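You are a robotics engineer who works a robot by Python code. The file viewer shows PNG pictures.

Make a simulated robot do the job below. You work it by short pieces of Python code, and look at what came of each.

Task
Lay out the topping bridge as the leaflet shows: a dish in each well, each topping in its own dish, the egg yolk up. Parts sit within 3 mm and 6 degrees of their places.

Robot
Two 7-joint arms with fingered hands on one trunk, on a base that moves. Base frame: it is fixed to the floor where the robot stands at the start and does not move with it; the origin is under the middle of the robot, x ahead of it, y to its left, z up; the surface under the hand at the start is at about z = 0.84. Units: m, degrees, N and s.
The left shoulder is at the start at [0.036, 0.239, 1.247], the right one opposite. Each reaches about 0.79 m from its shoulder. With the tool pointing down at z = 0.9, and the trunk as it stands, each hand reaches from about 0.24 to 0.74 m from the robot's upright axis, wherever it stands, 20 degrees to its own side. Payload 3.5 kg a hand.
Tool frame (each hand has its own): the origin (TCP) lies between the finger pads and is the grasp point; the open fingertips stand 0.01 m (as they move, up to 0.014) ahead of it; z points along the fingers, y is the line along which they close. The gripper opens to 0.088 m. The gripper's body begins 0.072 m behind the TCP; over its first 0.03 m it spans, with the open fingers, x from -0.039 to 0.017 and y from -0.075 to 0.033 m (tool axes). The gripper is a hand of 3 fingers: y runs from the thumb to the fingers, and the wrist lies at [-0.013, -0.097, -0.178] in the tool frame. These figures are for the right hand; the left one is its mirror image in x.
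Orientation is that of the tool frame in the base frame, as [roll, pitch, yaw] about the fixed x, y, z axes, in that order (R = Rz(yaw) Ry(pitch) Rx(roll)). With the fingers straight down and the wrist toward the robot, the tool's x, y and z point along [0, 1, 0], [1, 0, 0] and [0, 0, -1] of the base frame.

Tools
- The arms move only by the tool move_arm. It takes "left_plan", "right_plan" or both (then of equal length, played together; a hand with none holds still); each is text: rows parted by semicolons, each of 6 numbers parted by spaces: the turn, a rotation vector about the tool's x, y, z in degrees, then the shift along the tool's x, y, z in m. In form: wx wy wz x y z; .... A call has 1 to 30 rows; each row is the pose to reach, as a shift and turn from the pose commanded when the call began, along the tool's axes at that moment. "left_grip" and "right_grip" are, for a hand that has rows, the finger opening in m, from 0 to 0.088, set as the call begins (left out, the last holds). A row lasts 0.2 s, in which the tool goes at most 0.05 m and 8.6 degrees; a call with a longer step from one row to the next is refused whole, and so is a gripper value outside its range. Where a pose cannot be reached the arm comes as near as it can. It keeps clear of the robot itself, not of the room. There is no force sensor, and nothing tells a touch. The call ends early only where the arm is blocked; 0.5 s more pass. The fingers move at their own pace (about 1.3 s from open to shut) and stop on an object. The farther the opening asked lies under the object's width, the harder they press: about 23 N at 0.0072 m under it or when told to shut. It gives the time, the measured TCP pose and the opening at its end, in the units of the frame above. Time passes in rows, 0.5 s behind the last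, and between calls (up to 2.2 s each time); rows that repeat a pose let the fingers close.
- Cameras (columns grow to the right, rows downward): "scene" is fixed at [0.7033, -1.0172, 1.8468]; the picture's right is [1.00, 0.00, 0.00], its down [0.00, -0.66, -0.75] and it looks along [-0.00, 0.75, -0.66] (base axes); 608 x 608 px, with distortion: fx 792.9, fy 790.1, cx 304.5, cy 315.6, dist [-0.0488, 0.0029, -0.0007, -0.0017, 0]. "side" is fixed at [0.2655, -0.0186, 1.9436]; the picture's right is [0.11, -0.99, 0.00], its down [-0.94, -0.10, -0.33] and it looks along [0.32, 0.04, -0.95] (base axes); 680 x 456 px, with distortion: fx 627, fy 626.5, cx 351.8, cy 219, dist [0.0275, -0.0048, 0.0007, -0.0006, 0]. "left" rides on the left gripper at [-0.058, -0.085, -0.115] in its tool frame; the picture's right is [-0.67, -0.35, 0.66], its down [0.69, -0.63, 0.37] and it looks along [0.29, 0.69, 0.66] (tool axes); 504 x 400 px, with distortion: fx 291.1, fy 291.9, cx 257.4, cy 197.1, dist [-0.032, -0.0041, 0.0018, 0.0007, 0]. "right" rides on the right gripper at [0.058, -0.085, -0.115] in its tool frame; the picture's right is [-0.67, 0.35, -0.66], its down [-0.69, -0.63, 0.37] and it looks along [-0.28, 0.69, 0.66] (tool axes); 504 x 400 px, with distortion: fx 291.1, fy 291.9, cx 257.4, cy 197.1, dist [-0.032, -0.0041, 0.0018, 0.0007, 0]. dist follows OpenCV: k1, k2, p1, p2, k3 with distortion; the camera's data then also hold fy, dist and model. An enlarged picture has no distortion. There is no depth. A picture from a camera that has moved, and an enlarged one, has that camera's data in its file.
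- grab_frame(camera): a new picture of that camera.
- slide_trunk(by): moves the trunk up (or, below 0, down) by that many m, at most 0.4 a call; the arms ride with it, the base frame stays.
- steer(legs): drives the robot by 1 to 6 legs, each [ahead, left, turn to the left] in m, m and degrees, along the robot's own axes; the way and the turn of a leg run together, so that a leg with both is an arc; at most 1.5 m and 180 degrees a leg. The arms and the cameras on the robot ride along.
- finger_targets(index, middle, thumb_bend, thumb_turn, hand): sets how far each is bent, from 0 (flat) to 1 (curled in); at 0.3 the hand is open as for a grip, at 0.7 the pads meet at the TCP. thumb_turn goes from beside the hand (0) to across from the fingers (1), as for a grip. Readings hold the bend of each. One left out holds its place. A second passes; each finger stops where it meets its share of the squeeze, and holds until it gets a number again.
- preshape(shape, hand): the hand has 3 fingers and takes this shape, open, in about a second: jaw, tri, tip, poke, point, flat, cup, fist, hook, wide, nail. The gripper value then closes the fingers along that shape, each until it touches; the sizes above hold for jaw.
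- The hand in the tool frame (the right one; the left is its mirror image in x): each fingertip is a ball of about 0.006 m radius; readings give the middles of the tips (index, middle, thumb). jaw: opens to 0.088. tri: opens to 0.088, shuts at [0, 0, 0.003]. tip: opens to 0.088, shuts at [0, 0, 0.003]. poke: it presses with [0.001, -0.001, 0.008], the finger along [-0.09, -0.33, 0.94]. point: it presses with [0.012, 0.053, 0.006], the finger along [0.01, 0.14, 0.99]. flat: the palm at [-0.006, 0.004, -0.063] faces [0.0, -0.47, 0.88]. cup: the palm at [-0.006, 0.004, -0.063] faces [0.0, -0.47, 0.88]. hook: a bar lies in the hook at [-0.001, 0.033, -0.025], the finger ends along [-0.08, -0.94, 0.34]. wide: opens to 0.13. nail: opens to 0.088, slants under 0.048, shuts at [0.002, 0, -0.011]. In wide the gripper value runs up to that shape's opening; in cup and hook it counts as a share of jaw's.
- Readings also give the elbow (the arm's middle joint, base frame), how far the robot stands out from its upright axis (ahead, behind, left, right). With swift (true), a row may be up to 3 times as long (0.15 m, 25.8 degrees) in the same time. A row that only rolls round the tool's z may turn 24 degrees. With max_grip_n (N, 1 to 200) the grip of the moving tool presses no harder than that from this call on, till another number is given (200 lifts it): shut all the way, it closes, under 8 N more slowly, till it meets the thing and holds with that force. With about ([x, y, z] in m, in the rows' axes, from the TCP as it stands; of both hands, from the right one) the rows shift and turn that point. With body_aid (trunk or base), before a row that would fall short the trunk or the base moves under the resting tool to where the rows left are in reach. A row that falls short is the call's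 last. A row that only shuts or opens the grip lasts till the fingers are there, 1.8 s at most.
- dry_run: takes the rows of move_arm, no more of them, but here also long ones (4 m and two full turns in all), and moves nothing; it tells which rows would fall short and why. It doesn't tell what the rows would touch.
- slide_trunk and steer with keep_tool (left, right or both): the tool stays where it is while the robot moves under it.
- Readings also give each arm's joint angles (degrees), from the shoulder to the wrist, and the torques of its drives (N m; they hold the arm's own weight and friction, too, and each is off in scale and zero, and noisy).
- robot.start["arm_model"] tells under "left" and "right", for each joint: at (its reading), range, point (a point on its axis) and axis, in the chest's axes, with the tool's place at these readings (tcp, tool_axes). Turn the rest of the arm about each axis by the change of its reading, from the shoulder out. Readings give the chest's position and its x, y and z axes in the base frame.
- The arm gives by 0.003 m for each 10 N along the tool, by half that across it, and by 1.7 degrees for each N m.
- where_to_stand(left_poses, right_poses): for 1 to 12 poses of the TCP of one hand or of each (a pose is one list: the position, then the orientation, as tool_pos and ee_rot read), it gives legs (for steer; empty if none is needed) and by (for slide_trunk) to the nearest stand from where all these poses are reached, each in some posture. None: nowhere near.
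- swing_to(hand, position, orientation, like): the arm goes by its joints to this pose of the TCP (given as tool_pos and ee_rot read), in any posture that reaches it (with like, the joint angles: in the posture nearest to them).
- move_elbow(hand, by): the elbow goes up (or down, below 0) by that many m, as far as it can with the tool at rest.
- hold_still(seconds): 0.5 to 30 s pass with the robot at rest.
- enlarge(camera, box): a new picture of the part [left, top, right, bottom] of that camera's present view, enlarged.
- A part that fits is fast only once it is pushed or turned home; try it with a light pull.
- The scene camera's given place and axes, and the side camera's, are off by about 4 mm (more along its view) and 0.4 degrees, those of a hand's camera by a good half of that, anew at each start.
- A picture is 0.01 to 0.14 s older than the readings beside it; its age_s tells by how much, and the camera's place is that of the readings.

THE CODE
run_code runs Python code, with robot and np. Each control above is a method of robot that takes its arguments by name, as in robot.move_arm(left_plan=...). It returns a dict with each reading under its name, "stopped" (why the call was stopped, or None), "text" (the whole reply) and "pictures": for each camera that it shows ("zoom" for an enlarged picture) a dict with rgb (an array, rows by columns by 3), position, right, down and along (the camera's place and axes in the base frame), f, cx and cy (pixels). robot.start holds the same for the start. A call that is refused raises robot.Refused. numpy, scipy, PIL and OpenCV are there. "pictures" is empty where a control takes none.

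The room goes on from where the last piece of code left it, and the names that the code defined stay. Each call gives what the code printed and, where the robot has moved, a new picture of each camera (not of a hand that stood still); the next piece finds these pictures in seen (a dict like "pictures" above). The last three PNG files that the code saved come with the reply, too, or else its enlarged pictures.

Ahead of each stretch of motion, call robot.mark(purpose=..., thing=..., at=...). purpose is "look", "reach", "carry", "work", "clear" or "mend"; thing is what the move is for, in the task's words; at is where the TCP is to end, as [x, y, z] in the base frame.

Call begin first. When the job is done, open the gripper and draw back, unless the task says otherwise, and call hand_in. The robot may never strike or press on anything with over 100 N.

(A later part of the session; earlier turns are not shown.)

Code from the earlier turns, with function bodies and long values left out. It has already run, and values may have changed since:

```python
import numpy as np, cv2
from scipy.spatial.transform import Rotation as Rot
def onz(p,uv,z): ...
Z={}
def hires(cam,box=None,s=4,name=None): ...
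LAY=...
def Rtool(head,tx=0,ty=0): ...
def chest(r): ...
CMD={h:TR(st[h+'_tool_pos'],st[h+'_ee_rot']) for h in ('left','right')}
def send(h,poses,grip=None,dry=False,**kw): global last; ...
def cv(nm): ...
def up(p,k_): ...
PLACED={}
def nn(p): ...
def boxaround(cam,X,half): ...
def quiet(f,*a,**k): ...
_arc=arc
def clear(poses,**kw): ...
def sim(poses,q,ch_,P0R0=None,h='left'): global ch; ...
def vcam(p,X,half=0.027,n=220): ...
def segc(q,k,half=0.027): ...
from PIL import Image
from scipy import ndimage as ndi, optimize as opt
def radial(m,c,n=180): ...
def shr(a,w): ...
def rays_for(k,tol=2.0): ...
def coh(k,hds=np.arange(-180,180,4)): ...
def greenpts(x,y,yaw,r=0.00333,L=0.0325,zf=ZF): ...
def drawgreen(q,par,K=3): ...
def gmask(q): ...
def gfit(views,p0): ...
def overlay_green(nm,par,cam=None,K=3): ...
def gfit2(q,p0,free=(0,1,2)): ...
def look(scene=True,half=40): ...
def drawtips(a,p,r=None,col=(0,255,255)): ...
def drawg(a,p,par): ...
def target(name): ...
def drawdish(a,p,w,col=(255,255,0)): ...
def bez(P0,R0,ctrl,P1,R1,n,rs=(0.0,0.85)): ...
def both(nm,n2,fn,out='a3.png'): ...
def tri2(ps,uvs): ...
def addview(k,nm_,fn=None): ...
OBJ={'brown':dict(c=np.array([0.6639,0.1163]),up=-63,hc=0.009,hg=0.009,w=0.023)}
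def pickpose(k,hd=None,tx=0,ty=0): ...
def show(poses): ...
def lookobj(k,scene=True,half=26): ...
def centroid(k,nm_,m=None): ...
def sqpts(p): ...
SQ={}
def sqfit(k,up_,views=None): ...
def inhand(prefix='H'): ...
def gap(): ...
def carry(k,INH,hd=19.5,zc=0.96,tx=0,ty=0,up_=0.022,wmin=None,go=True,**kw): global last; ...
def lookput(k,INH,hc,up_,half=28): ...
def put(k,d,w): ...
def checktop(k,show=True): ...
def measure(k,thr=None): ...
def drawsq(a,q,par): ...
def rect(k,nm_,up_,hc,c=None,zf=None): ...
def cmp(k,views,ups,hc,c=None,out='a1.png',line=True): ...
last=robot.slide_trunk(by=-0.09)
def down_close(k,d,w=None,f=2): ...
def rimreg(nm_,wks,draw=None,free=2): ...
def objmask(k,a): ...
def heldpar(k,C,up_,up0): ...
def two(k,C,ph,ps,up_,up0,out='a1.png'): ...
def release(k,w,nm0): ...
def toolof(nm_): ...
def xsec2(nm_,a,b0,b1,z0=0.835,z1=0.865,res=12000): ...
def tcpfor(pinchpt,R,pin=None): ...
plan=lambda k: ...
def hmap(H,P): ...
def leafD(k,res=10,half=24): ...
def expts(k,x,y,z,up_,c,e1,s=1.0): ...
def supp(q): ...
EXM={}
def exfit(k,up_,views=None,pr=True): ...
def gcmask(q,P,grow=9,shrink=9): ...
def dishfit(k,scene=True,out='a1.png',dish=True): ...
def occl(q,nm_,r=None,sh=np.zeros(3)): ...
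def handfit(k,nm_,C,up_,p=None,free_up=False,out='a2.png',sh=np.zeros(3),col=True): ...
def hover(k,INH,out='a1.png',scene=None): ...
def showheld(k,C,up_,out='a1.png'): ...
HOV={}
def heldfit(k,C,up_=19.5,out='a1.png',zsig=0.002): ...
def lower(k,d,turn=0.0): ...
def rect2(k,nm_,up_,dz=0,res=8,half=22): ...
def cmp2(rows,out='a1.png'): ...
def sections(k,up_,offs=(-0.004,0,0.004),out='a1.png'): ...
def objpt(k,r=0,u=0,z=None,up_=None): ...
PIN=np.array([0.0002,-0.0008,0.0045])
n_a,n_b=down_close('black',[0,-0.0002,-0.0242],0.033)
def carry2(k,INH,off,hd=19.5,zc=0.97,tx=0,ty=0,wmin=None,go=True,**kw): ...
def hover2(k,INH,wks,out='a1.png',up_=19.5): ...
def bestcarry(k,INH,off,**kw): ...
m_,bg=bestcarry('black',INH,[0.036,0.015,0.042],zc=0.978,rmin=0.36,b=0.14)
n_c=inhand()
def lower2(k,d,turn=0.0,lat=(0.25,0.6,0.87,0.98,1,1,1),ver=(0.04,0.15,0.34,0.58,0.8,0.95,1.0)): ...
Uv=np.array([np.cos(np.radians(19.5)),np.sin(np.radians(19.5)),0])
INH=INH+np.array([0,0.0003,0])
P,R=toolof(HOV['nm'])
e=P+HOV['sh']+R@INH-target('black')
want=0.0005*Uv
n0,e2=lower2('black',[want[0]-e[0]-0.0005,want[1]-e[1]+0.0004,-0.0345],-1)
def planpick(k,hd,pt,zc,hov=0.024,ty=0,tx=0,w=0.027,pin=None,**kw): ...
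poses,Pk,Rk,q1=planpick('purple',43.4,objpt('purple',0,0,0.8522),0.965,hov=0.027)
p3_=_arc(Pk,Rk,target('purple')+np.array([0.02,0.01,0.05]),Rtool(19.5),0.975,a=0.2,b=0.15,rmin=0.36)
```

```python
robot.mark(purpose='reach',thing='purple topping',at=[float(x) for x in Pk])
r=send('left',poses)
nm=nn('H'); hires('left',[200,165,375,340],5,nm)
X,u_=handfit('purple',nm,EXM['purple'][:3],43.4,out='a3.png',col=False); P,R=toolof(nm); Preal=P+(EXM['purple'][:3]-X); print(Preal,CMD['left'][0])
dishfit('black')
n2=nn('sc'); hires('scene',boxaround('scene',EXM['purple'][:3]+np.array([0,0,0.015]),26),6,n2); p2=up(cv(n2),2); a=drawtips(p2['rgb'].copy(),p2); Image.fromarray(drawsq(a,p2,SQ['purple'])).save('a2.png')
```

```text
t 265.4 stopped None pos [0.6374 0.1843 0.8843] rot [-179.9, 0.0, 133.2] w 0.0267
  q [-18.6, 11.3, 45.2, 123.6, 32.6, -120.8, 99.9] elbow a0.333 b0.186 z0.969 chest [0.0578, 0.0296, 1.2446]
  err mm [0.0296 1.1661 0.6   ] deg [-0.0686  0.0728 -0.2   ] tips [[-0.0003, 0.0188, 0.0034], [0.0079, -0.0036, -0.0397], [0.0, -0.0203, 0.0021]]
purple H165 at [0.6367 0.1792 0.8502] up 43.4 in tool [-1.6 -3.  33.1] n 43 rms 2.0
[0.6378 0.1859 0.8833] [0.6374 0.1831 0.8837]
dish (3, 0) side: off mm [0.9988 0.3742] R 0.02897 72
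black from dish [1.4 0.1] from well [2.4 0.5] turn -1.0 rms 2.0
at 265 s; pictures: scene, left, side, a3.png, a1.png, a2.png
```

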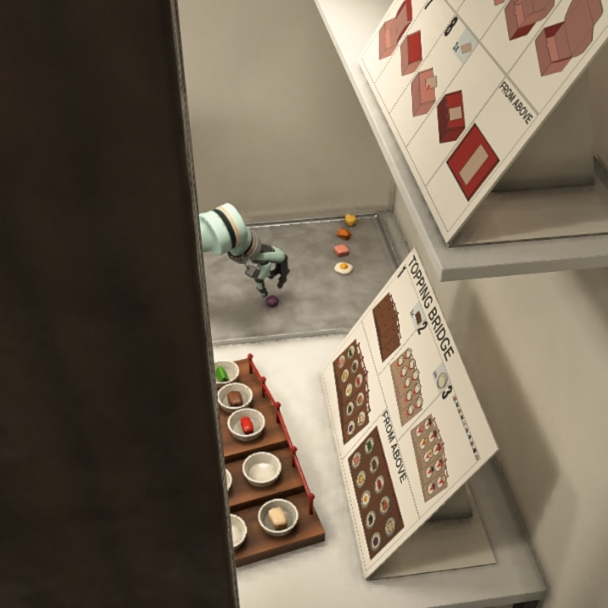

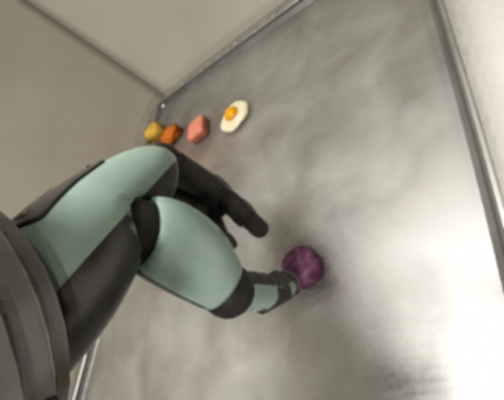

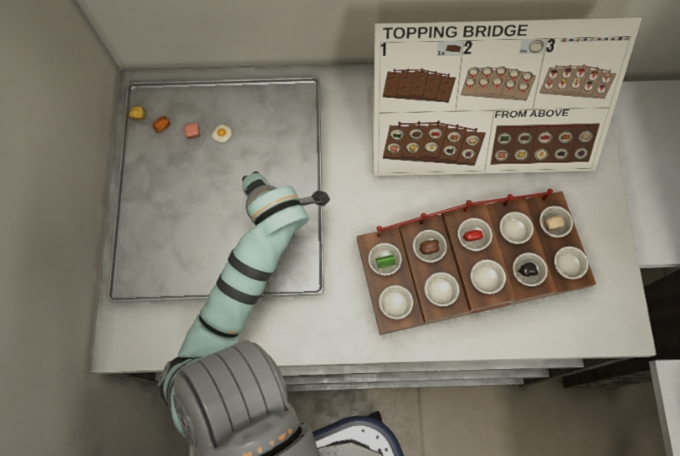

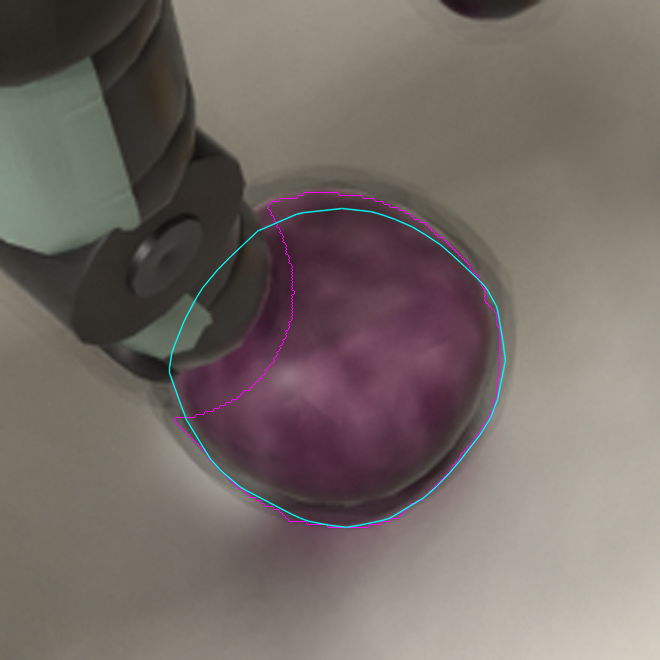

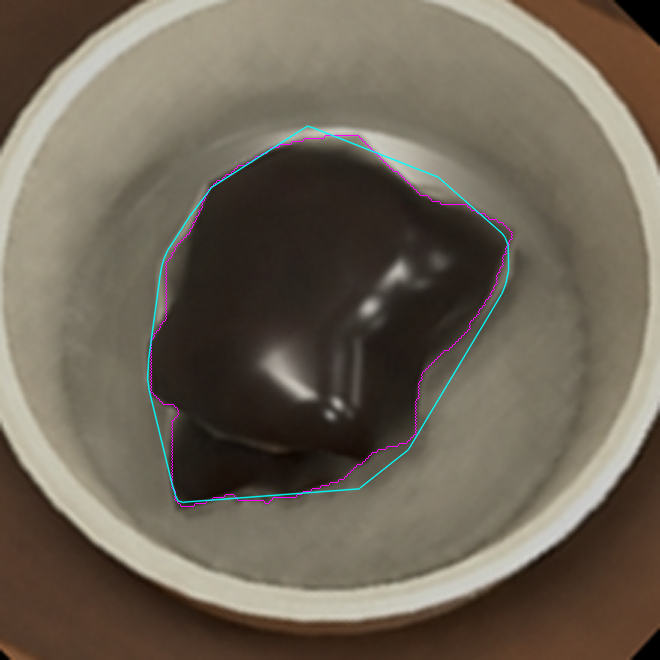

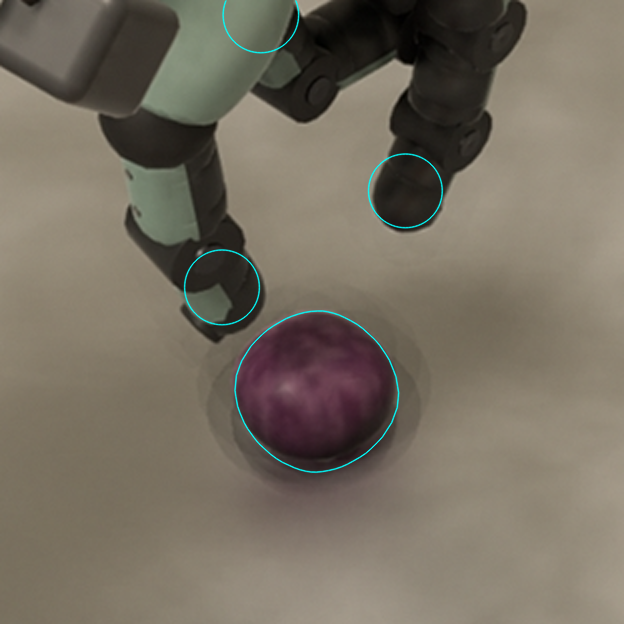

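```python
q=vcam(cv('sideT2'),EXM['purple'][:3]); m=segc(q,'purple'); cy,cx=ndi.center_of_mass(m); print('diam',2*np.sqrt(m.sum()/np.pi)*54/220)
Xp,e=tri2([q,p2],[(cx,cy),(316.5,386)]); print(Xp,e)
qh=vcam(cv(nm),EXM['purple'][:3]); Xh=np.array(onz(qh,(334/3-0.33,348/3-0.33),Xp[2])).ravel(); P,R=toolof(nm); print('hand',Xh,'in tool',R.T@(Xh-P))
Preal=P+Xp-Xh; print('TCP real',Preal,'pinch',Preal+R@PIN)
print('scene tips mid at z',np.array(onz(p2,(315.5,246.5),Preal[2]-0.0052)).ravel())
```

```text
diam 25.55750559061481
[0.6365 0.1827 0.8512] [array([ 0.1, -0.8]), array([-1. ,  0.6])]
hand [0.6364 0.1803 0.8512] in tool [-0.0006 -0.0024  0.0321]
TCP real [0.6379 0.1848 0.8833] pinch [0.6372 0.1844 0.8788]
scene tips mid at z [0.6371 0.1858 0.8781]
at 265 s; pictures: none, as the robot has not moved
```

```python
EXM['purple'][:3]=Xp; EXM['purple'][4:7]=[0.012,1.0,0.975]; OBJ['purple']['c']=Xp[:2]
n_a,n_b=down_close('purple',[-0.0007,-0.0019,-0.0268],0.034)
n2=nn('sc'); hires('scene',boxaround('scene',Xp,22),6,n2); p2=up(cv(n2),2); Image.fromarray(drawtips(p2['rgb'].copy(),p2)).save('a1.png')
```

```text
t 266.5 stopped None pos [0.6355 0.1809 0.8583] rot [-179.9, 0.1, 133.2] w 0.0342
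  q [-20.7, 11.5, 41.4, 120.0, 28.9, -114.4, 101.0] elbow a0.331 b0.193 z0.972 chest [0.0577, 0.0296, 1.2447]
  err mm [-1.1704 -0.3339  1.4   ] deg [-0.1414  0.0042 -0.2001] tips [[-0.0005, 0.0231, 0.0028], [0.0079, -0.0036, -0.0397], [-0.0002, -0.0238, 0.002]]
t 267.6 stopped None pos [0.6353 0.1809 0.8578] rot [-179.9, 0.1, 133.2] w 0.0217
  q [-20.7, 11.5, 41.3, 120.0, 28.9, -114.3, 101.0] elbow a0.332 b0.194 z0.970 chest [0.0576, 0.0296, 1.2447]
  err mm [-1.3704 -0.3339  0.9   ] deg [-0.1414  0.0042 -0.2001] tips [[-0.0006, 0.0157, 0.0031], [0.0082, -0.0033, -0.0408], [0.0006, -0.0192, 0.0029]]
gap 0.0229
H169 H170
at 268 s; pictures: scene, left, side, a2.png, a1.png
```

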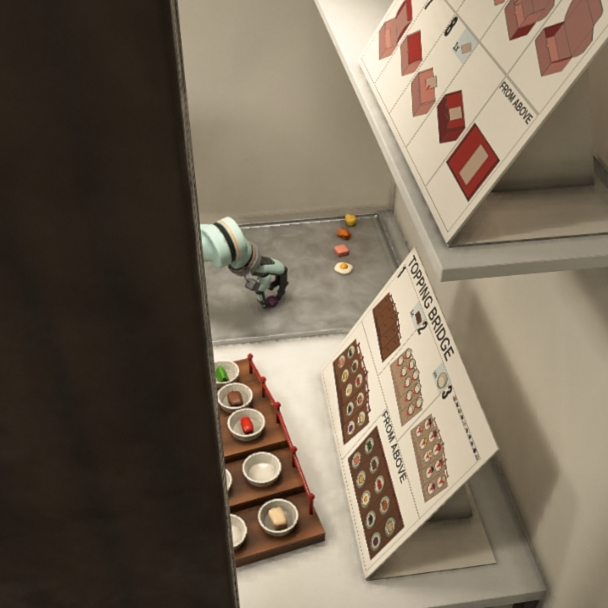

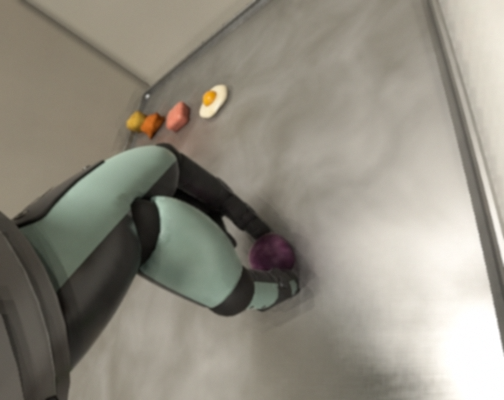

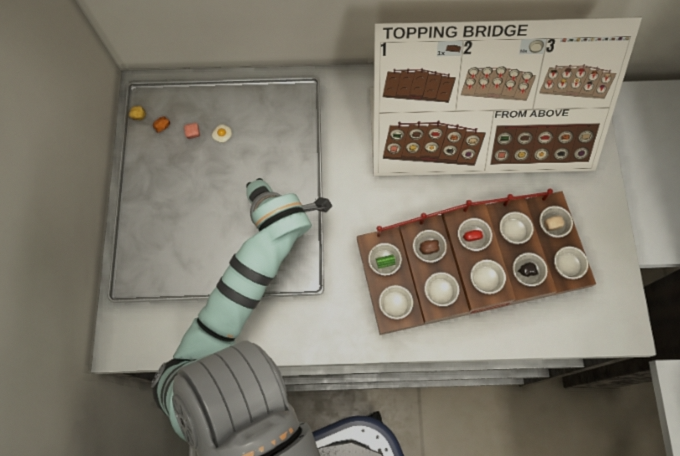

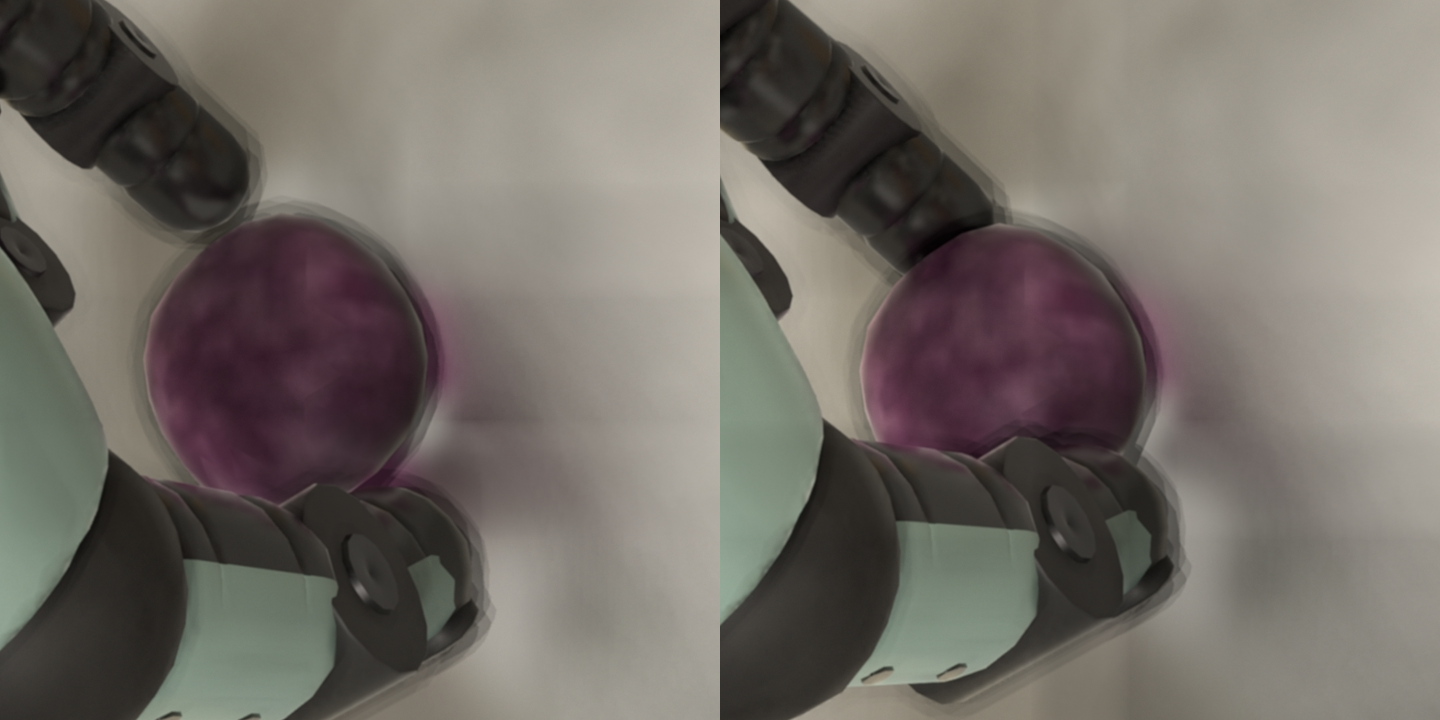

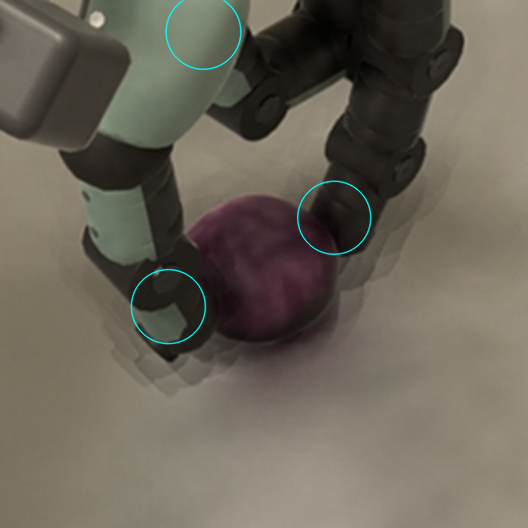

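```python
def toolray(nm_,uv,zt):
    p=cv(nm_); P,R=toolof(nm_); d=np.array(p['along'])+(uv[0]-p['cx'])/p['f']*np.array(p['right'])+(uv[1]-p['cy'])/p['f']*np.array(p['down'])
    o=R.T@(np.array(p['position'])-P); d=R.T@d; return o+d*(zt-o[2])/d[2]
ct=toolray(n_b,(283,367),0.0066); print(ct)
INH=np.array([ct[0],ct[1],0.0148])
off=[0.020,0.012,0.036]
import io,contextlib
with contextlib.redirect_stdout(io.StringIO()): m_,bg=bestcarry('purple',INH,off,zc=0.975,rmin=0.36,b=0.14)
print(m_,bg); assert m_>0.015
carry2('purple',INH,off,zc=0.975,rmin=0.36,b=0.14,bulge=bg,wmin=0.02)
n_c=inhand(); Image.fromarray(np.hstack([Z[n_b]['rgb'],Z[n_c]['rgb']])).save('a2.png')
C=hover2('purple',INH,[(4,0),(3,0),(4,1)])
```

```text
[ 0.0017 -0.0003  0.0066]
0.03 0
21 [('table', 0.0079, 0.0), ('W40', 0.0257, 22.0), ('W41', 0.0269, 22.0)]
q 49 8 0 56 16 -123 125 | E a0.39 b-0.16 z1.06 | zmin 0.958 bmax 0.193 err 0.0000 margin 17(j6) rows 23
t 268.5 stopped None pos [0.637  0.1816 0.8693] rot [-179.9, 0.1, 133.2] w 0.0231
  q [-19.6, 11.3, 42.9, 121.8, 30.4, -117.4, 100.5] elbow a0.334 b0.189 z0.968 chest [0.0576, 0.0296, 1.2447]
  err mm [0.3296 0.3661 0.4   ] deg [-0.1414  0.0042 -0.2001] tips [[-0.0006, 0.0157, 0.0031], [0.0068, -0.0026, -0.0424], [-0.0001, -0.0183, 0.0014]]
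gap 0.0229 0.022
t 273.2 stopped None pos [ 0.6089 -0.353   0.9136] rot [179.7, 0.0, 109.5] w 0.0231
  q [48.3, 8.2, 1.0, 59.6, 16.2, -125.0, 125.6] elbow a0.391 b-0.157 z1.055 chest [0.0572, 0.0259, 1.2443]
  err mm [-0.9387 -0.4981 -0.1394] deg [ 0.1001 -0.2828  0.    ] tips [[-0.0006, 0.0157, 0.0031], [0.0068, -0.0026, -0.0424], [-0.0001, -0.0183, 0.0014]]
gap 0.022
rimreg H173 191 shift mm [ 0.79 -0.23  0.15] mad 0.1
bottom-target [19.1 11.9 36.7]
H173 sc174
at 273 s; pictures: scene, left, side, a2.png, a1.png
```

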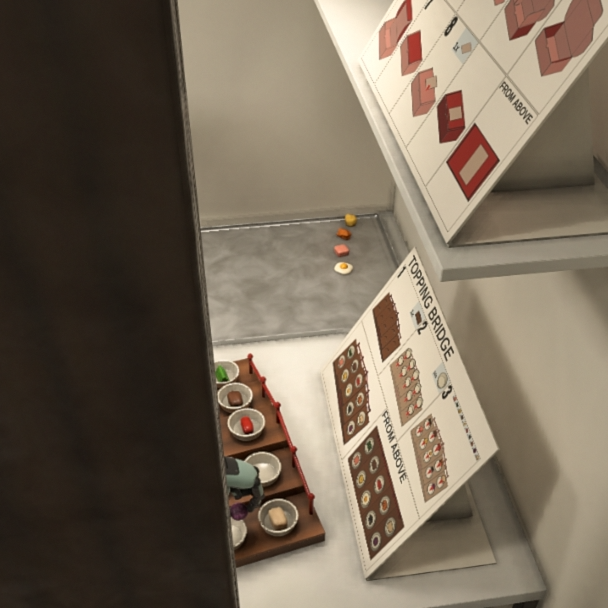

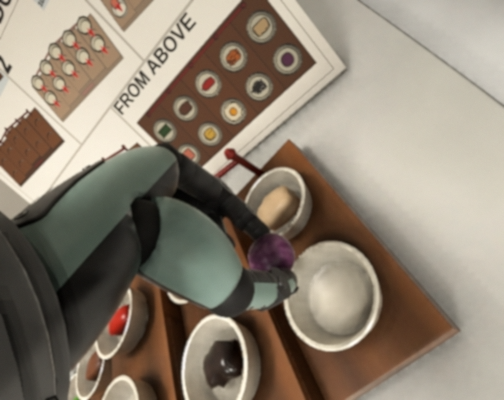

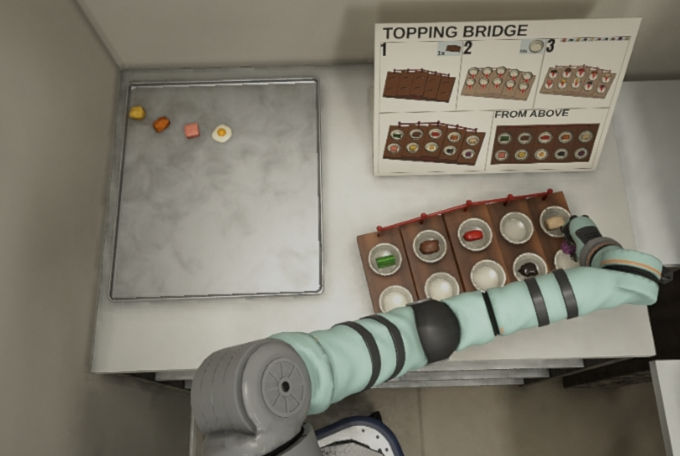

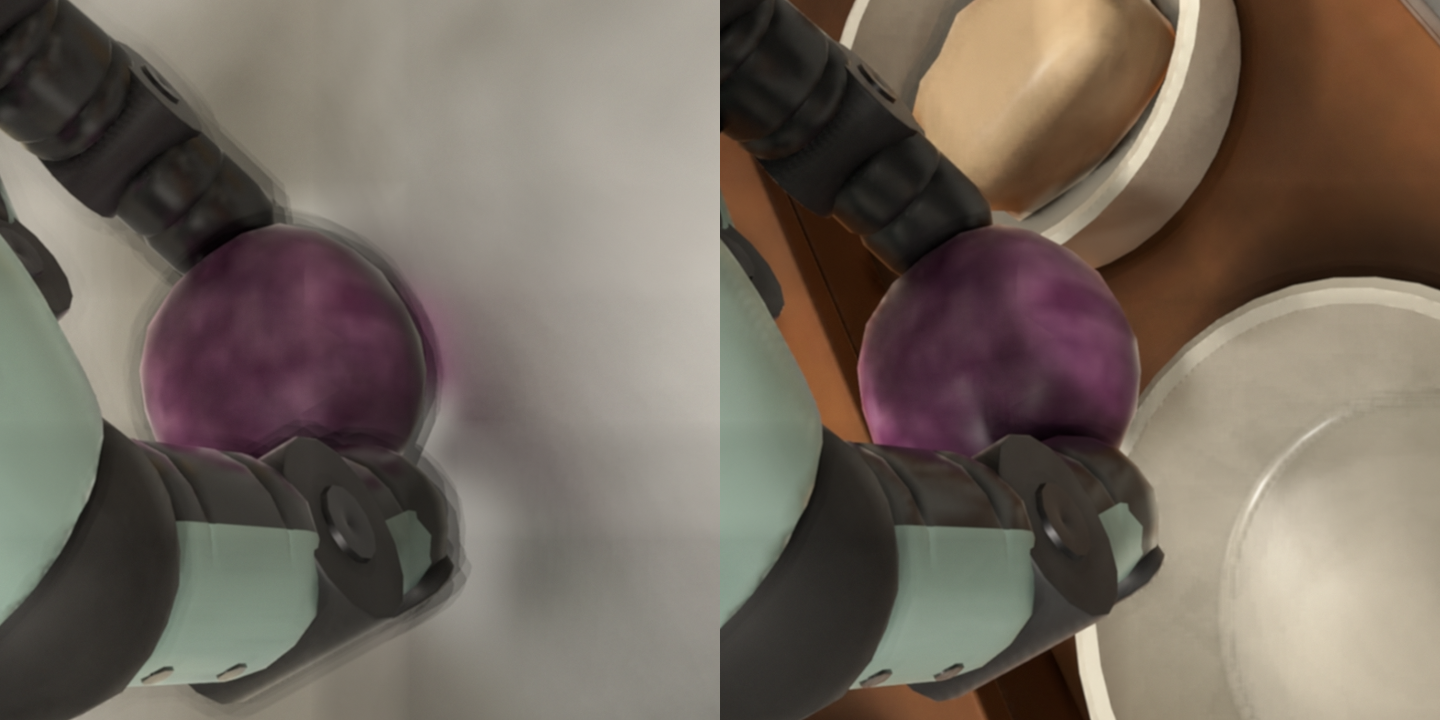

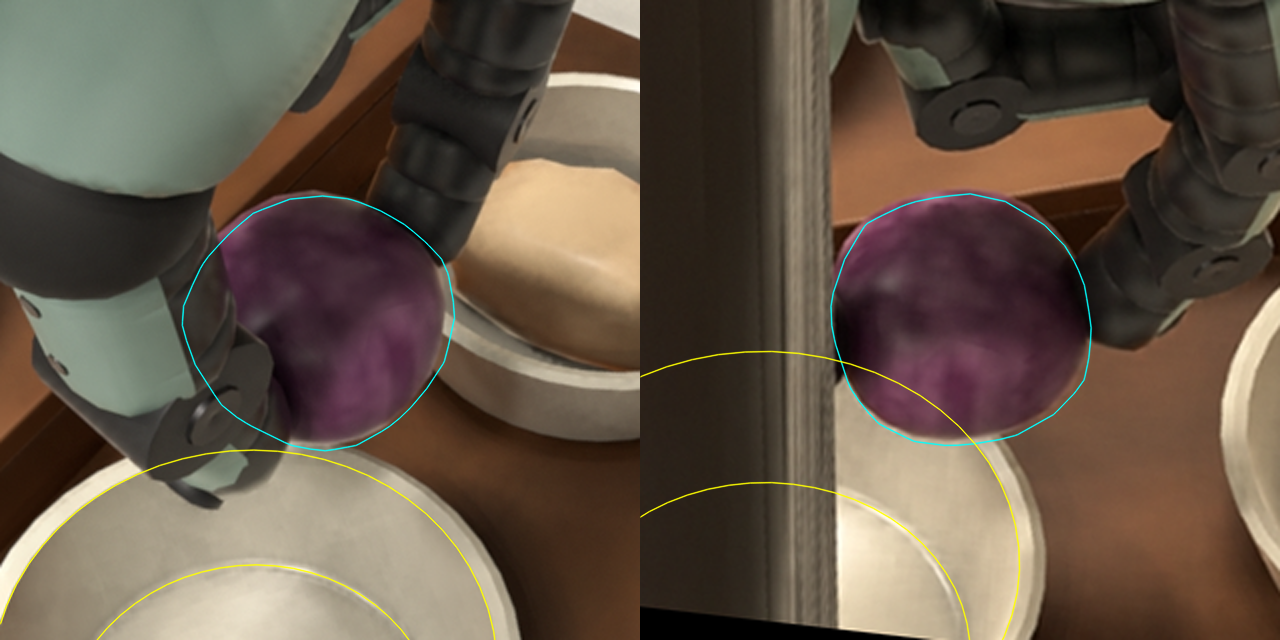

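```python
def lower2(k,d,turn=0.0,lat=(0.25,0.6,0.87,0.98,1,1,1),ver=(0.04,0.15,0.34,0.58,0.8,0.95,1.0),wks=None):
    P0,R0=CMD['left']; d=np.array(d); C=P0+R0@INH; ps=[]
    for u,s in zip(lat,ver):
        R=Rot.from_euler('z',turn*u,degrees=True).as_matrix()@R0; ps.append((C+np.r_[d[:2]*u,d[2]*s]-R@INH,R))
    send('left',ps)
    nm0=nn('H'); hires('left',[205,180,365,340],5,nm0); ph,sh=rimreg(nm0,[LAY[k]],free=3); P,R=toolof(nm0)
    C=P+R@INH+sh; print('bottom-target',np.round((C-target(k))*1000,1),'TCP-rim',round((P[2]+sh[2]-PLACED[LAY[k]][2])*1000,1)); return nm0,C-target(k)
INH=np.array([0.0020,-0.0004,0.0145]); P,R=toolof(HOV['nm']); e=P+HOV['sh']+R@INH-target('purple')
n0,e2=lower2('purple',[-e[0]-0.0007,-e[1],-0.0298])
if np.hypot(*e2[:2])<0.0011: nm,n2=release('purple',0.0278,n0)
```

```text
t 275.5 stopped None pos [ 0.589  -0.3647  0.8846] rot [179.8, 0.2, 109.4] w 0.0231
  q [48.4, 6.4, -1.4, 54.4, 13.8, -119.8, 127.8] elbow a0.380 b-0.166 z1.056 chest [0.0572, 0.0259, 1.2443]
  err mm [-1.233   0.0224  0.6606] deg [-0.122  -0.2552 -0.0997] tips [[-0.0006, 0.0157, 0.0031], [0.0068, -0.0026, -0.0424], [-0.0001, -0.0183, 0.0014]]
rimreg H175 51 shift mm [ 0.62  0.36 -0.38] mad 0.0
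bottom-target [0.2 1.1 7.5] TCP-rim 5.5
at 276 s; pictures: scene, left, side, 1357_zoom.png, 1358_zoom.png, 1359_zoom.png
```

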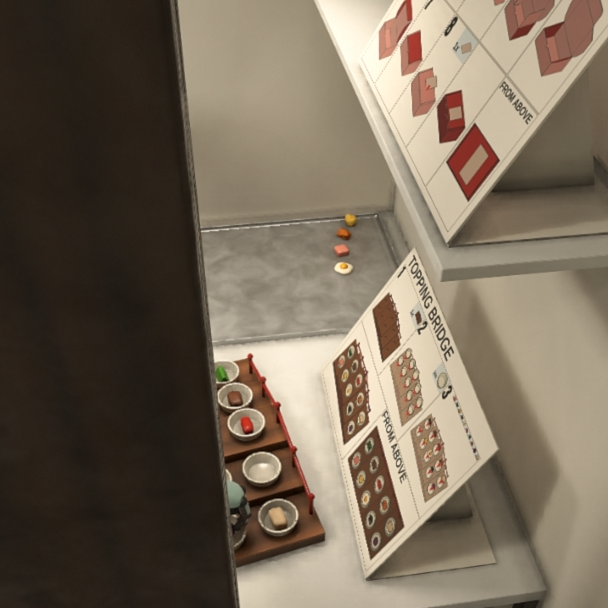

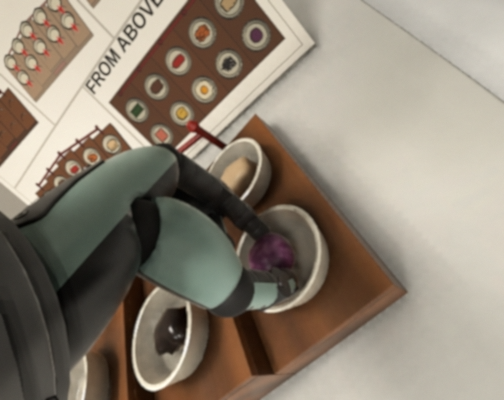

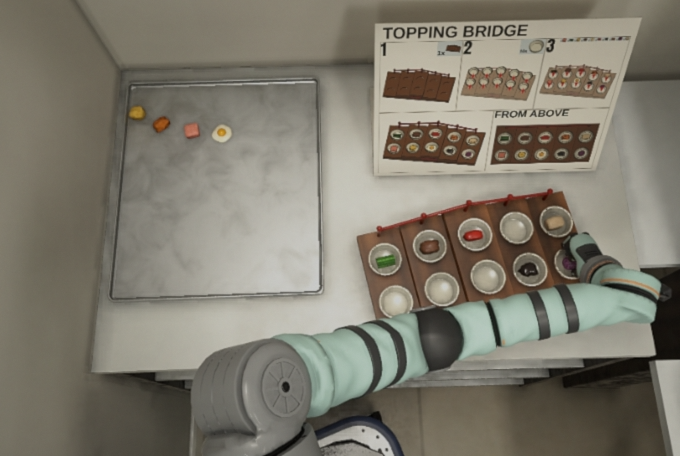

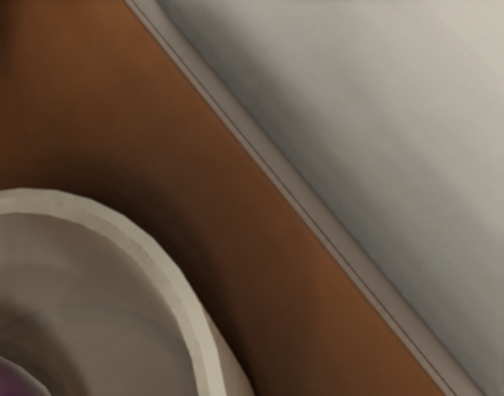

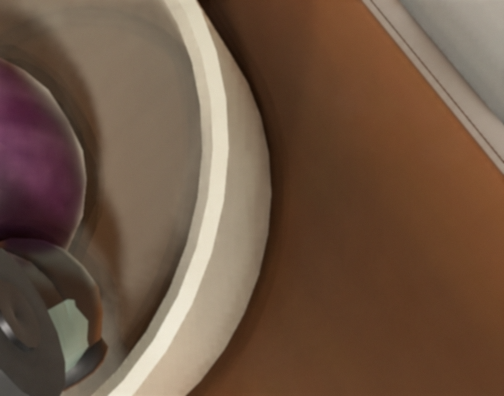

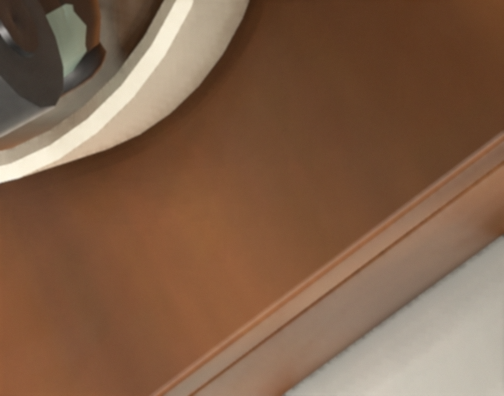

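```python
ph,sh=rimreg(n0,[(4,0)],free=3); P,R=toolof(n0); C=P+sh+R@INH+np.array([0,0,0.0082])
n3=nn('cs'); hires('side',boxaround('side',C,22),6,n3); HOV.update(nm=n0,ps=[ph,cv(n3)],sh=sh); showheld('purple',C,19.5)
```

```text
rimreg H175 51 shift mm [ 0.62  0.36 -0.38] mad 0.0
bottom-target [0.2 1.1 7.5]
at 276 s; pictures: a1.png
```

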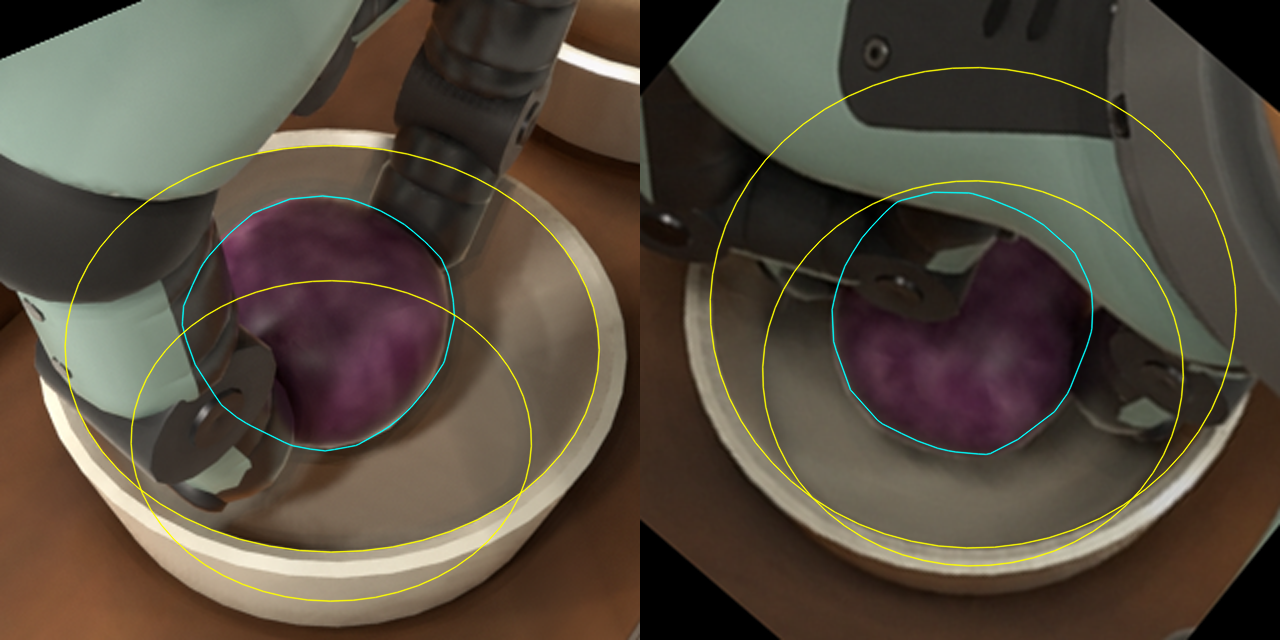

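```python
P0,R0=CMD['left']; send('left',[(P0+np.array([0.0002,-0.0014,-0.0003]),R0)])
nm,n2=release('purple',0.0278,n0)
```

```text
t 276.1 stopped None pos [ 0.5888 -0.3653  0.8855] rot [179.8, 0.2, 109.4] w 0.0231
  q [48.8, 6.4, -1.5, 53.7, 13.8, -119.4, 127.8] elbow a0.378 b-0.164 z1.058 chest [0.0572, 0.0258, 1.2443]
  err mm [-1.633   0.8224  1.8606] deg [-0.122  -0.2552 -0.0997] tips [[-0.0006, 0.0157, 0.0031], [0.0068, -0.0026, -0.0424], [-0.0001, -0.0183, 0.0014]]
t 276.8 stopped None pos [ 0.5889 -0.3651  0.8855] rot [179.8, 0.2, 109.4] w 0.0257
  q [48.8, 6.4, -1.5, 53.7, 13.8, -119.4, 127.8] elbow a0.378 b-0.164 z1.058 chest [0.0572, 0.0259, 1.2443]
  err mm [-1.533   1.0224  1.8606] deg [-0.122  -0.2552 -0.0997] tips [[0.0004, 0.0185, 0.003], [0.0068, -0.0026, -0.0424], [0.0002, -0.0206, 0.0022]]
gap 0.0271
H175 H177 sc178
at 277 s; pictures: scene, side, a1.png, a2.png
```

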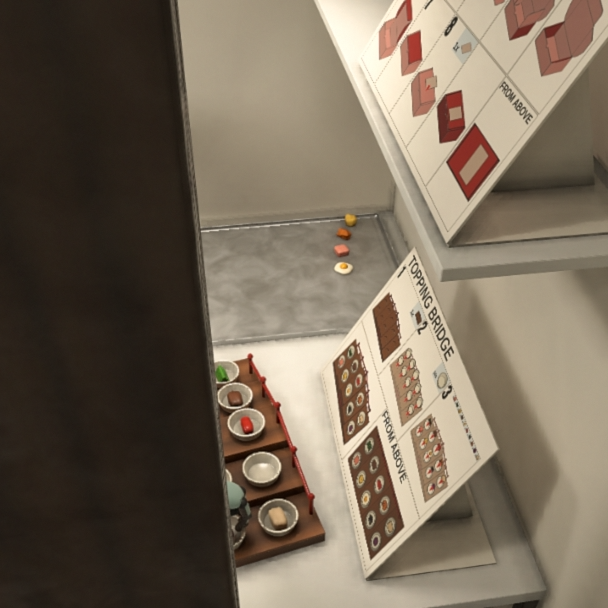

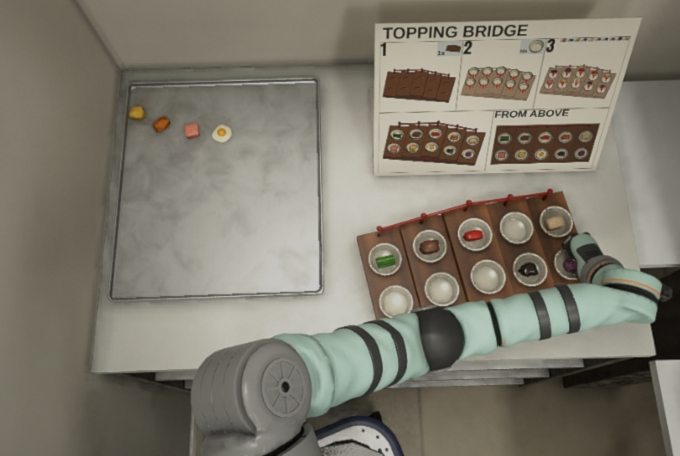

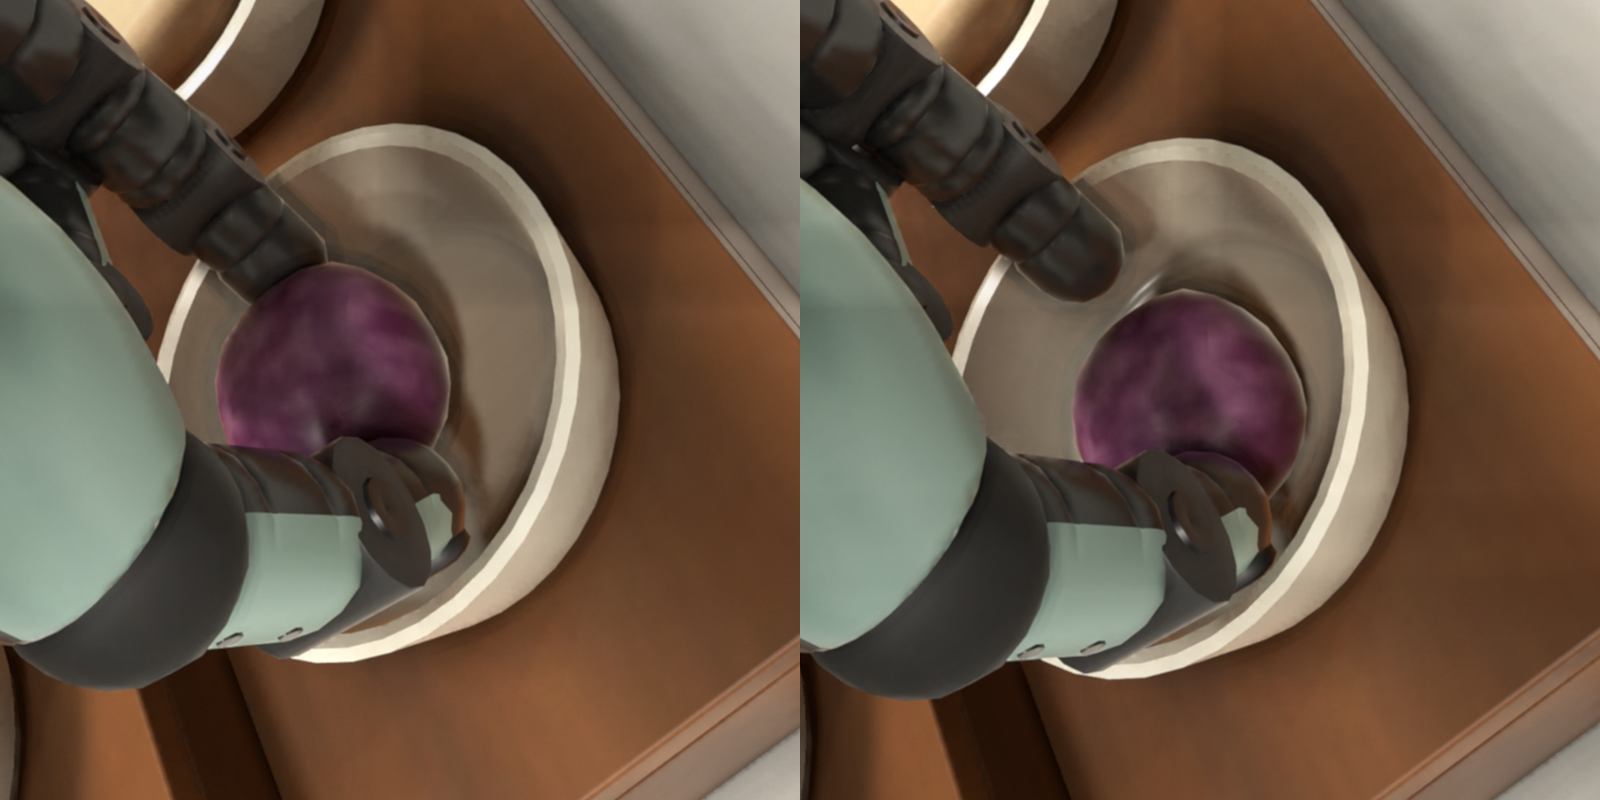

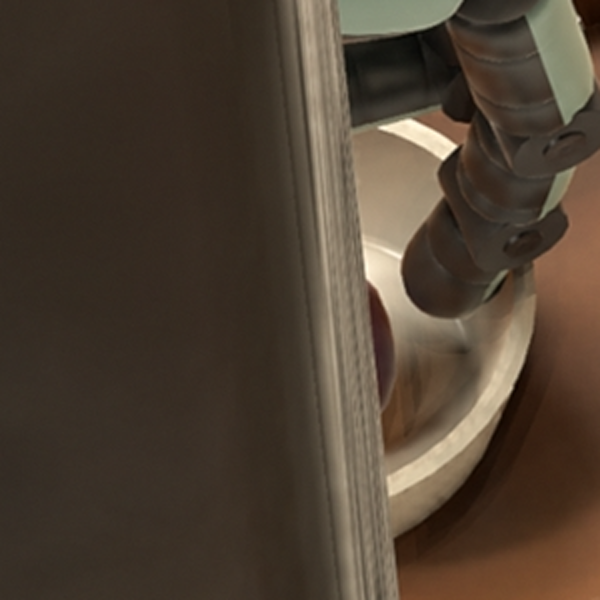

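```python
cmp2([('ham',u_,['sideT2','G40','H109','L0']) for u_ in (20.6,110.6,-159.4,-69.4)])
Image.fromarray(Z['leafC']['rgb']).save('a2.png')
```

```text
at 277 s; pictures: a1.png, a2.png
```

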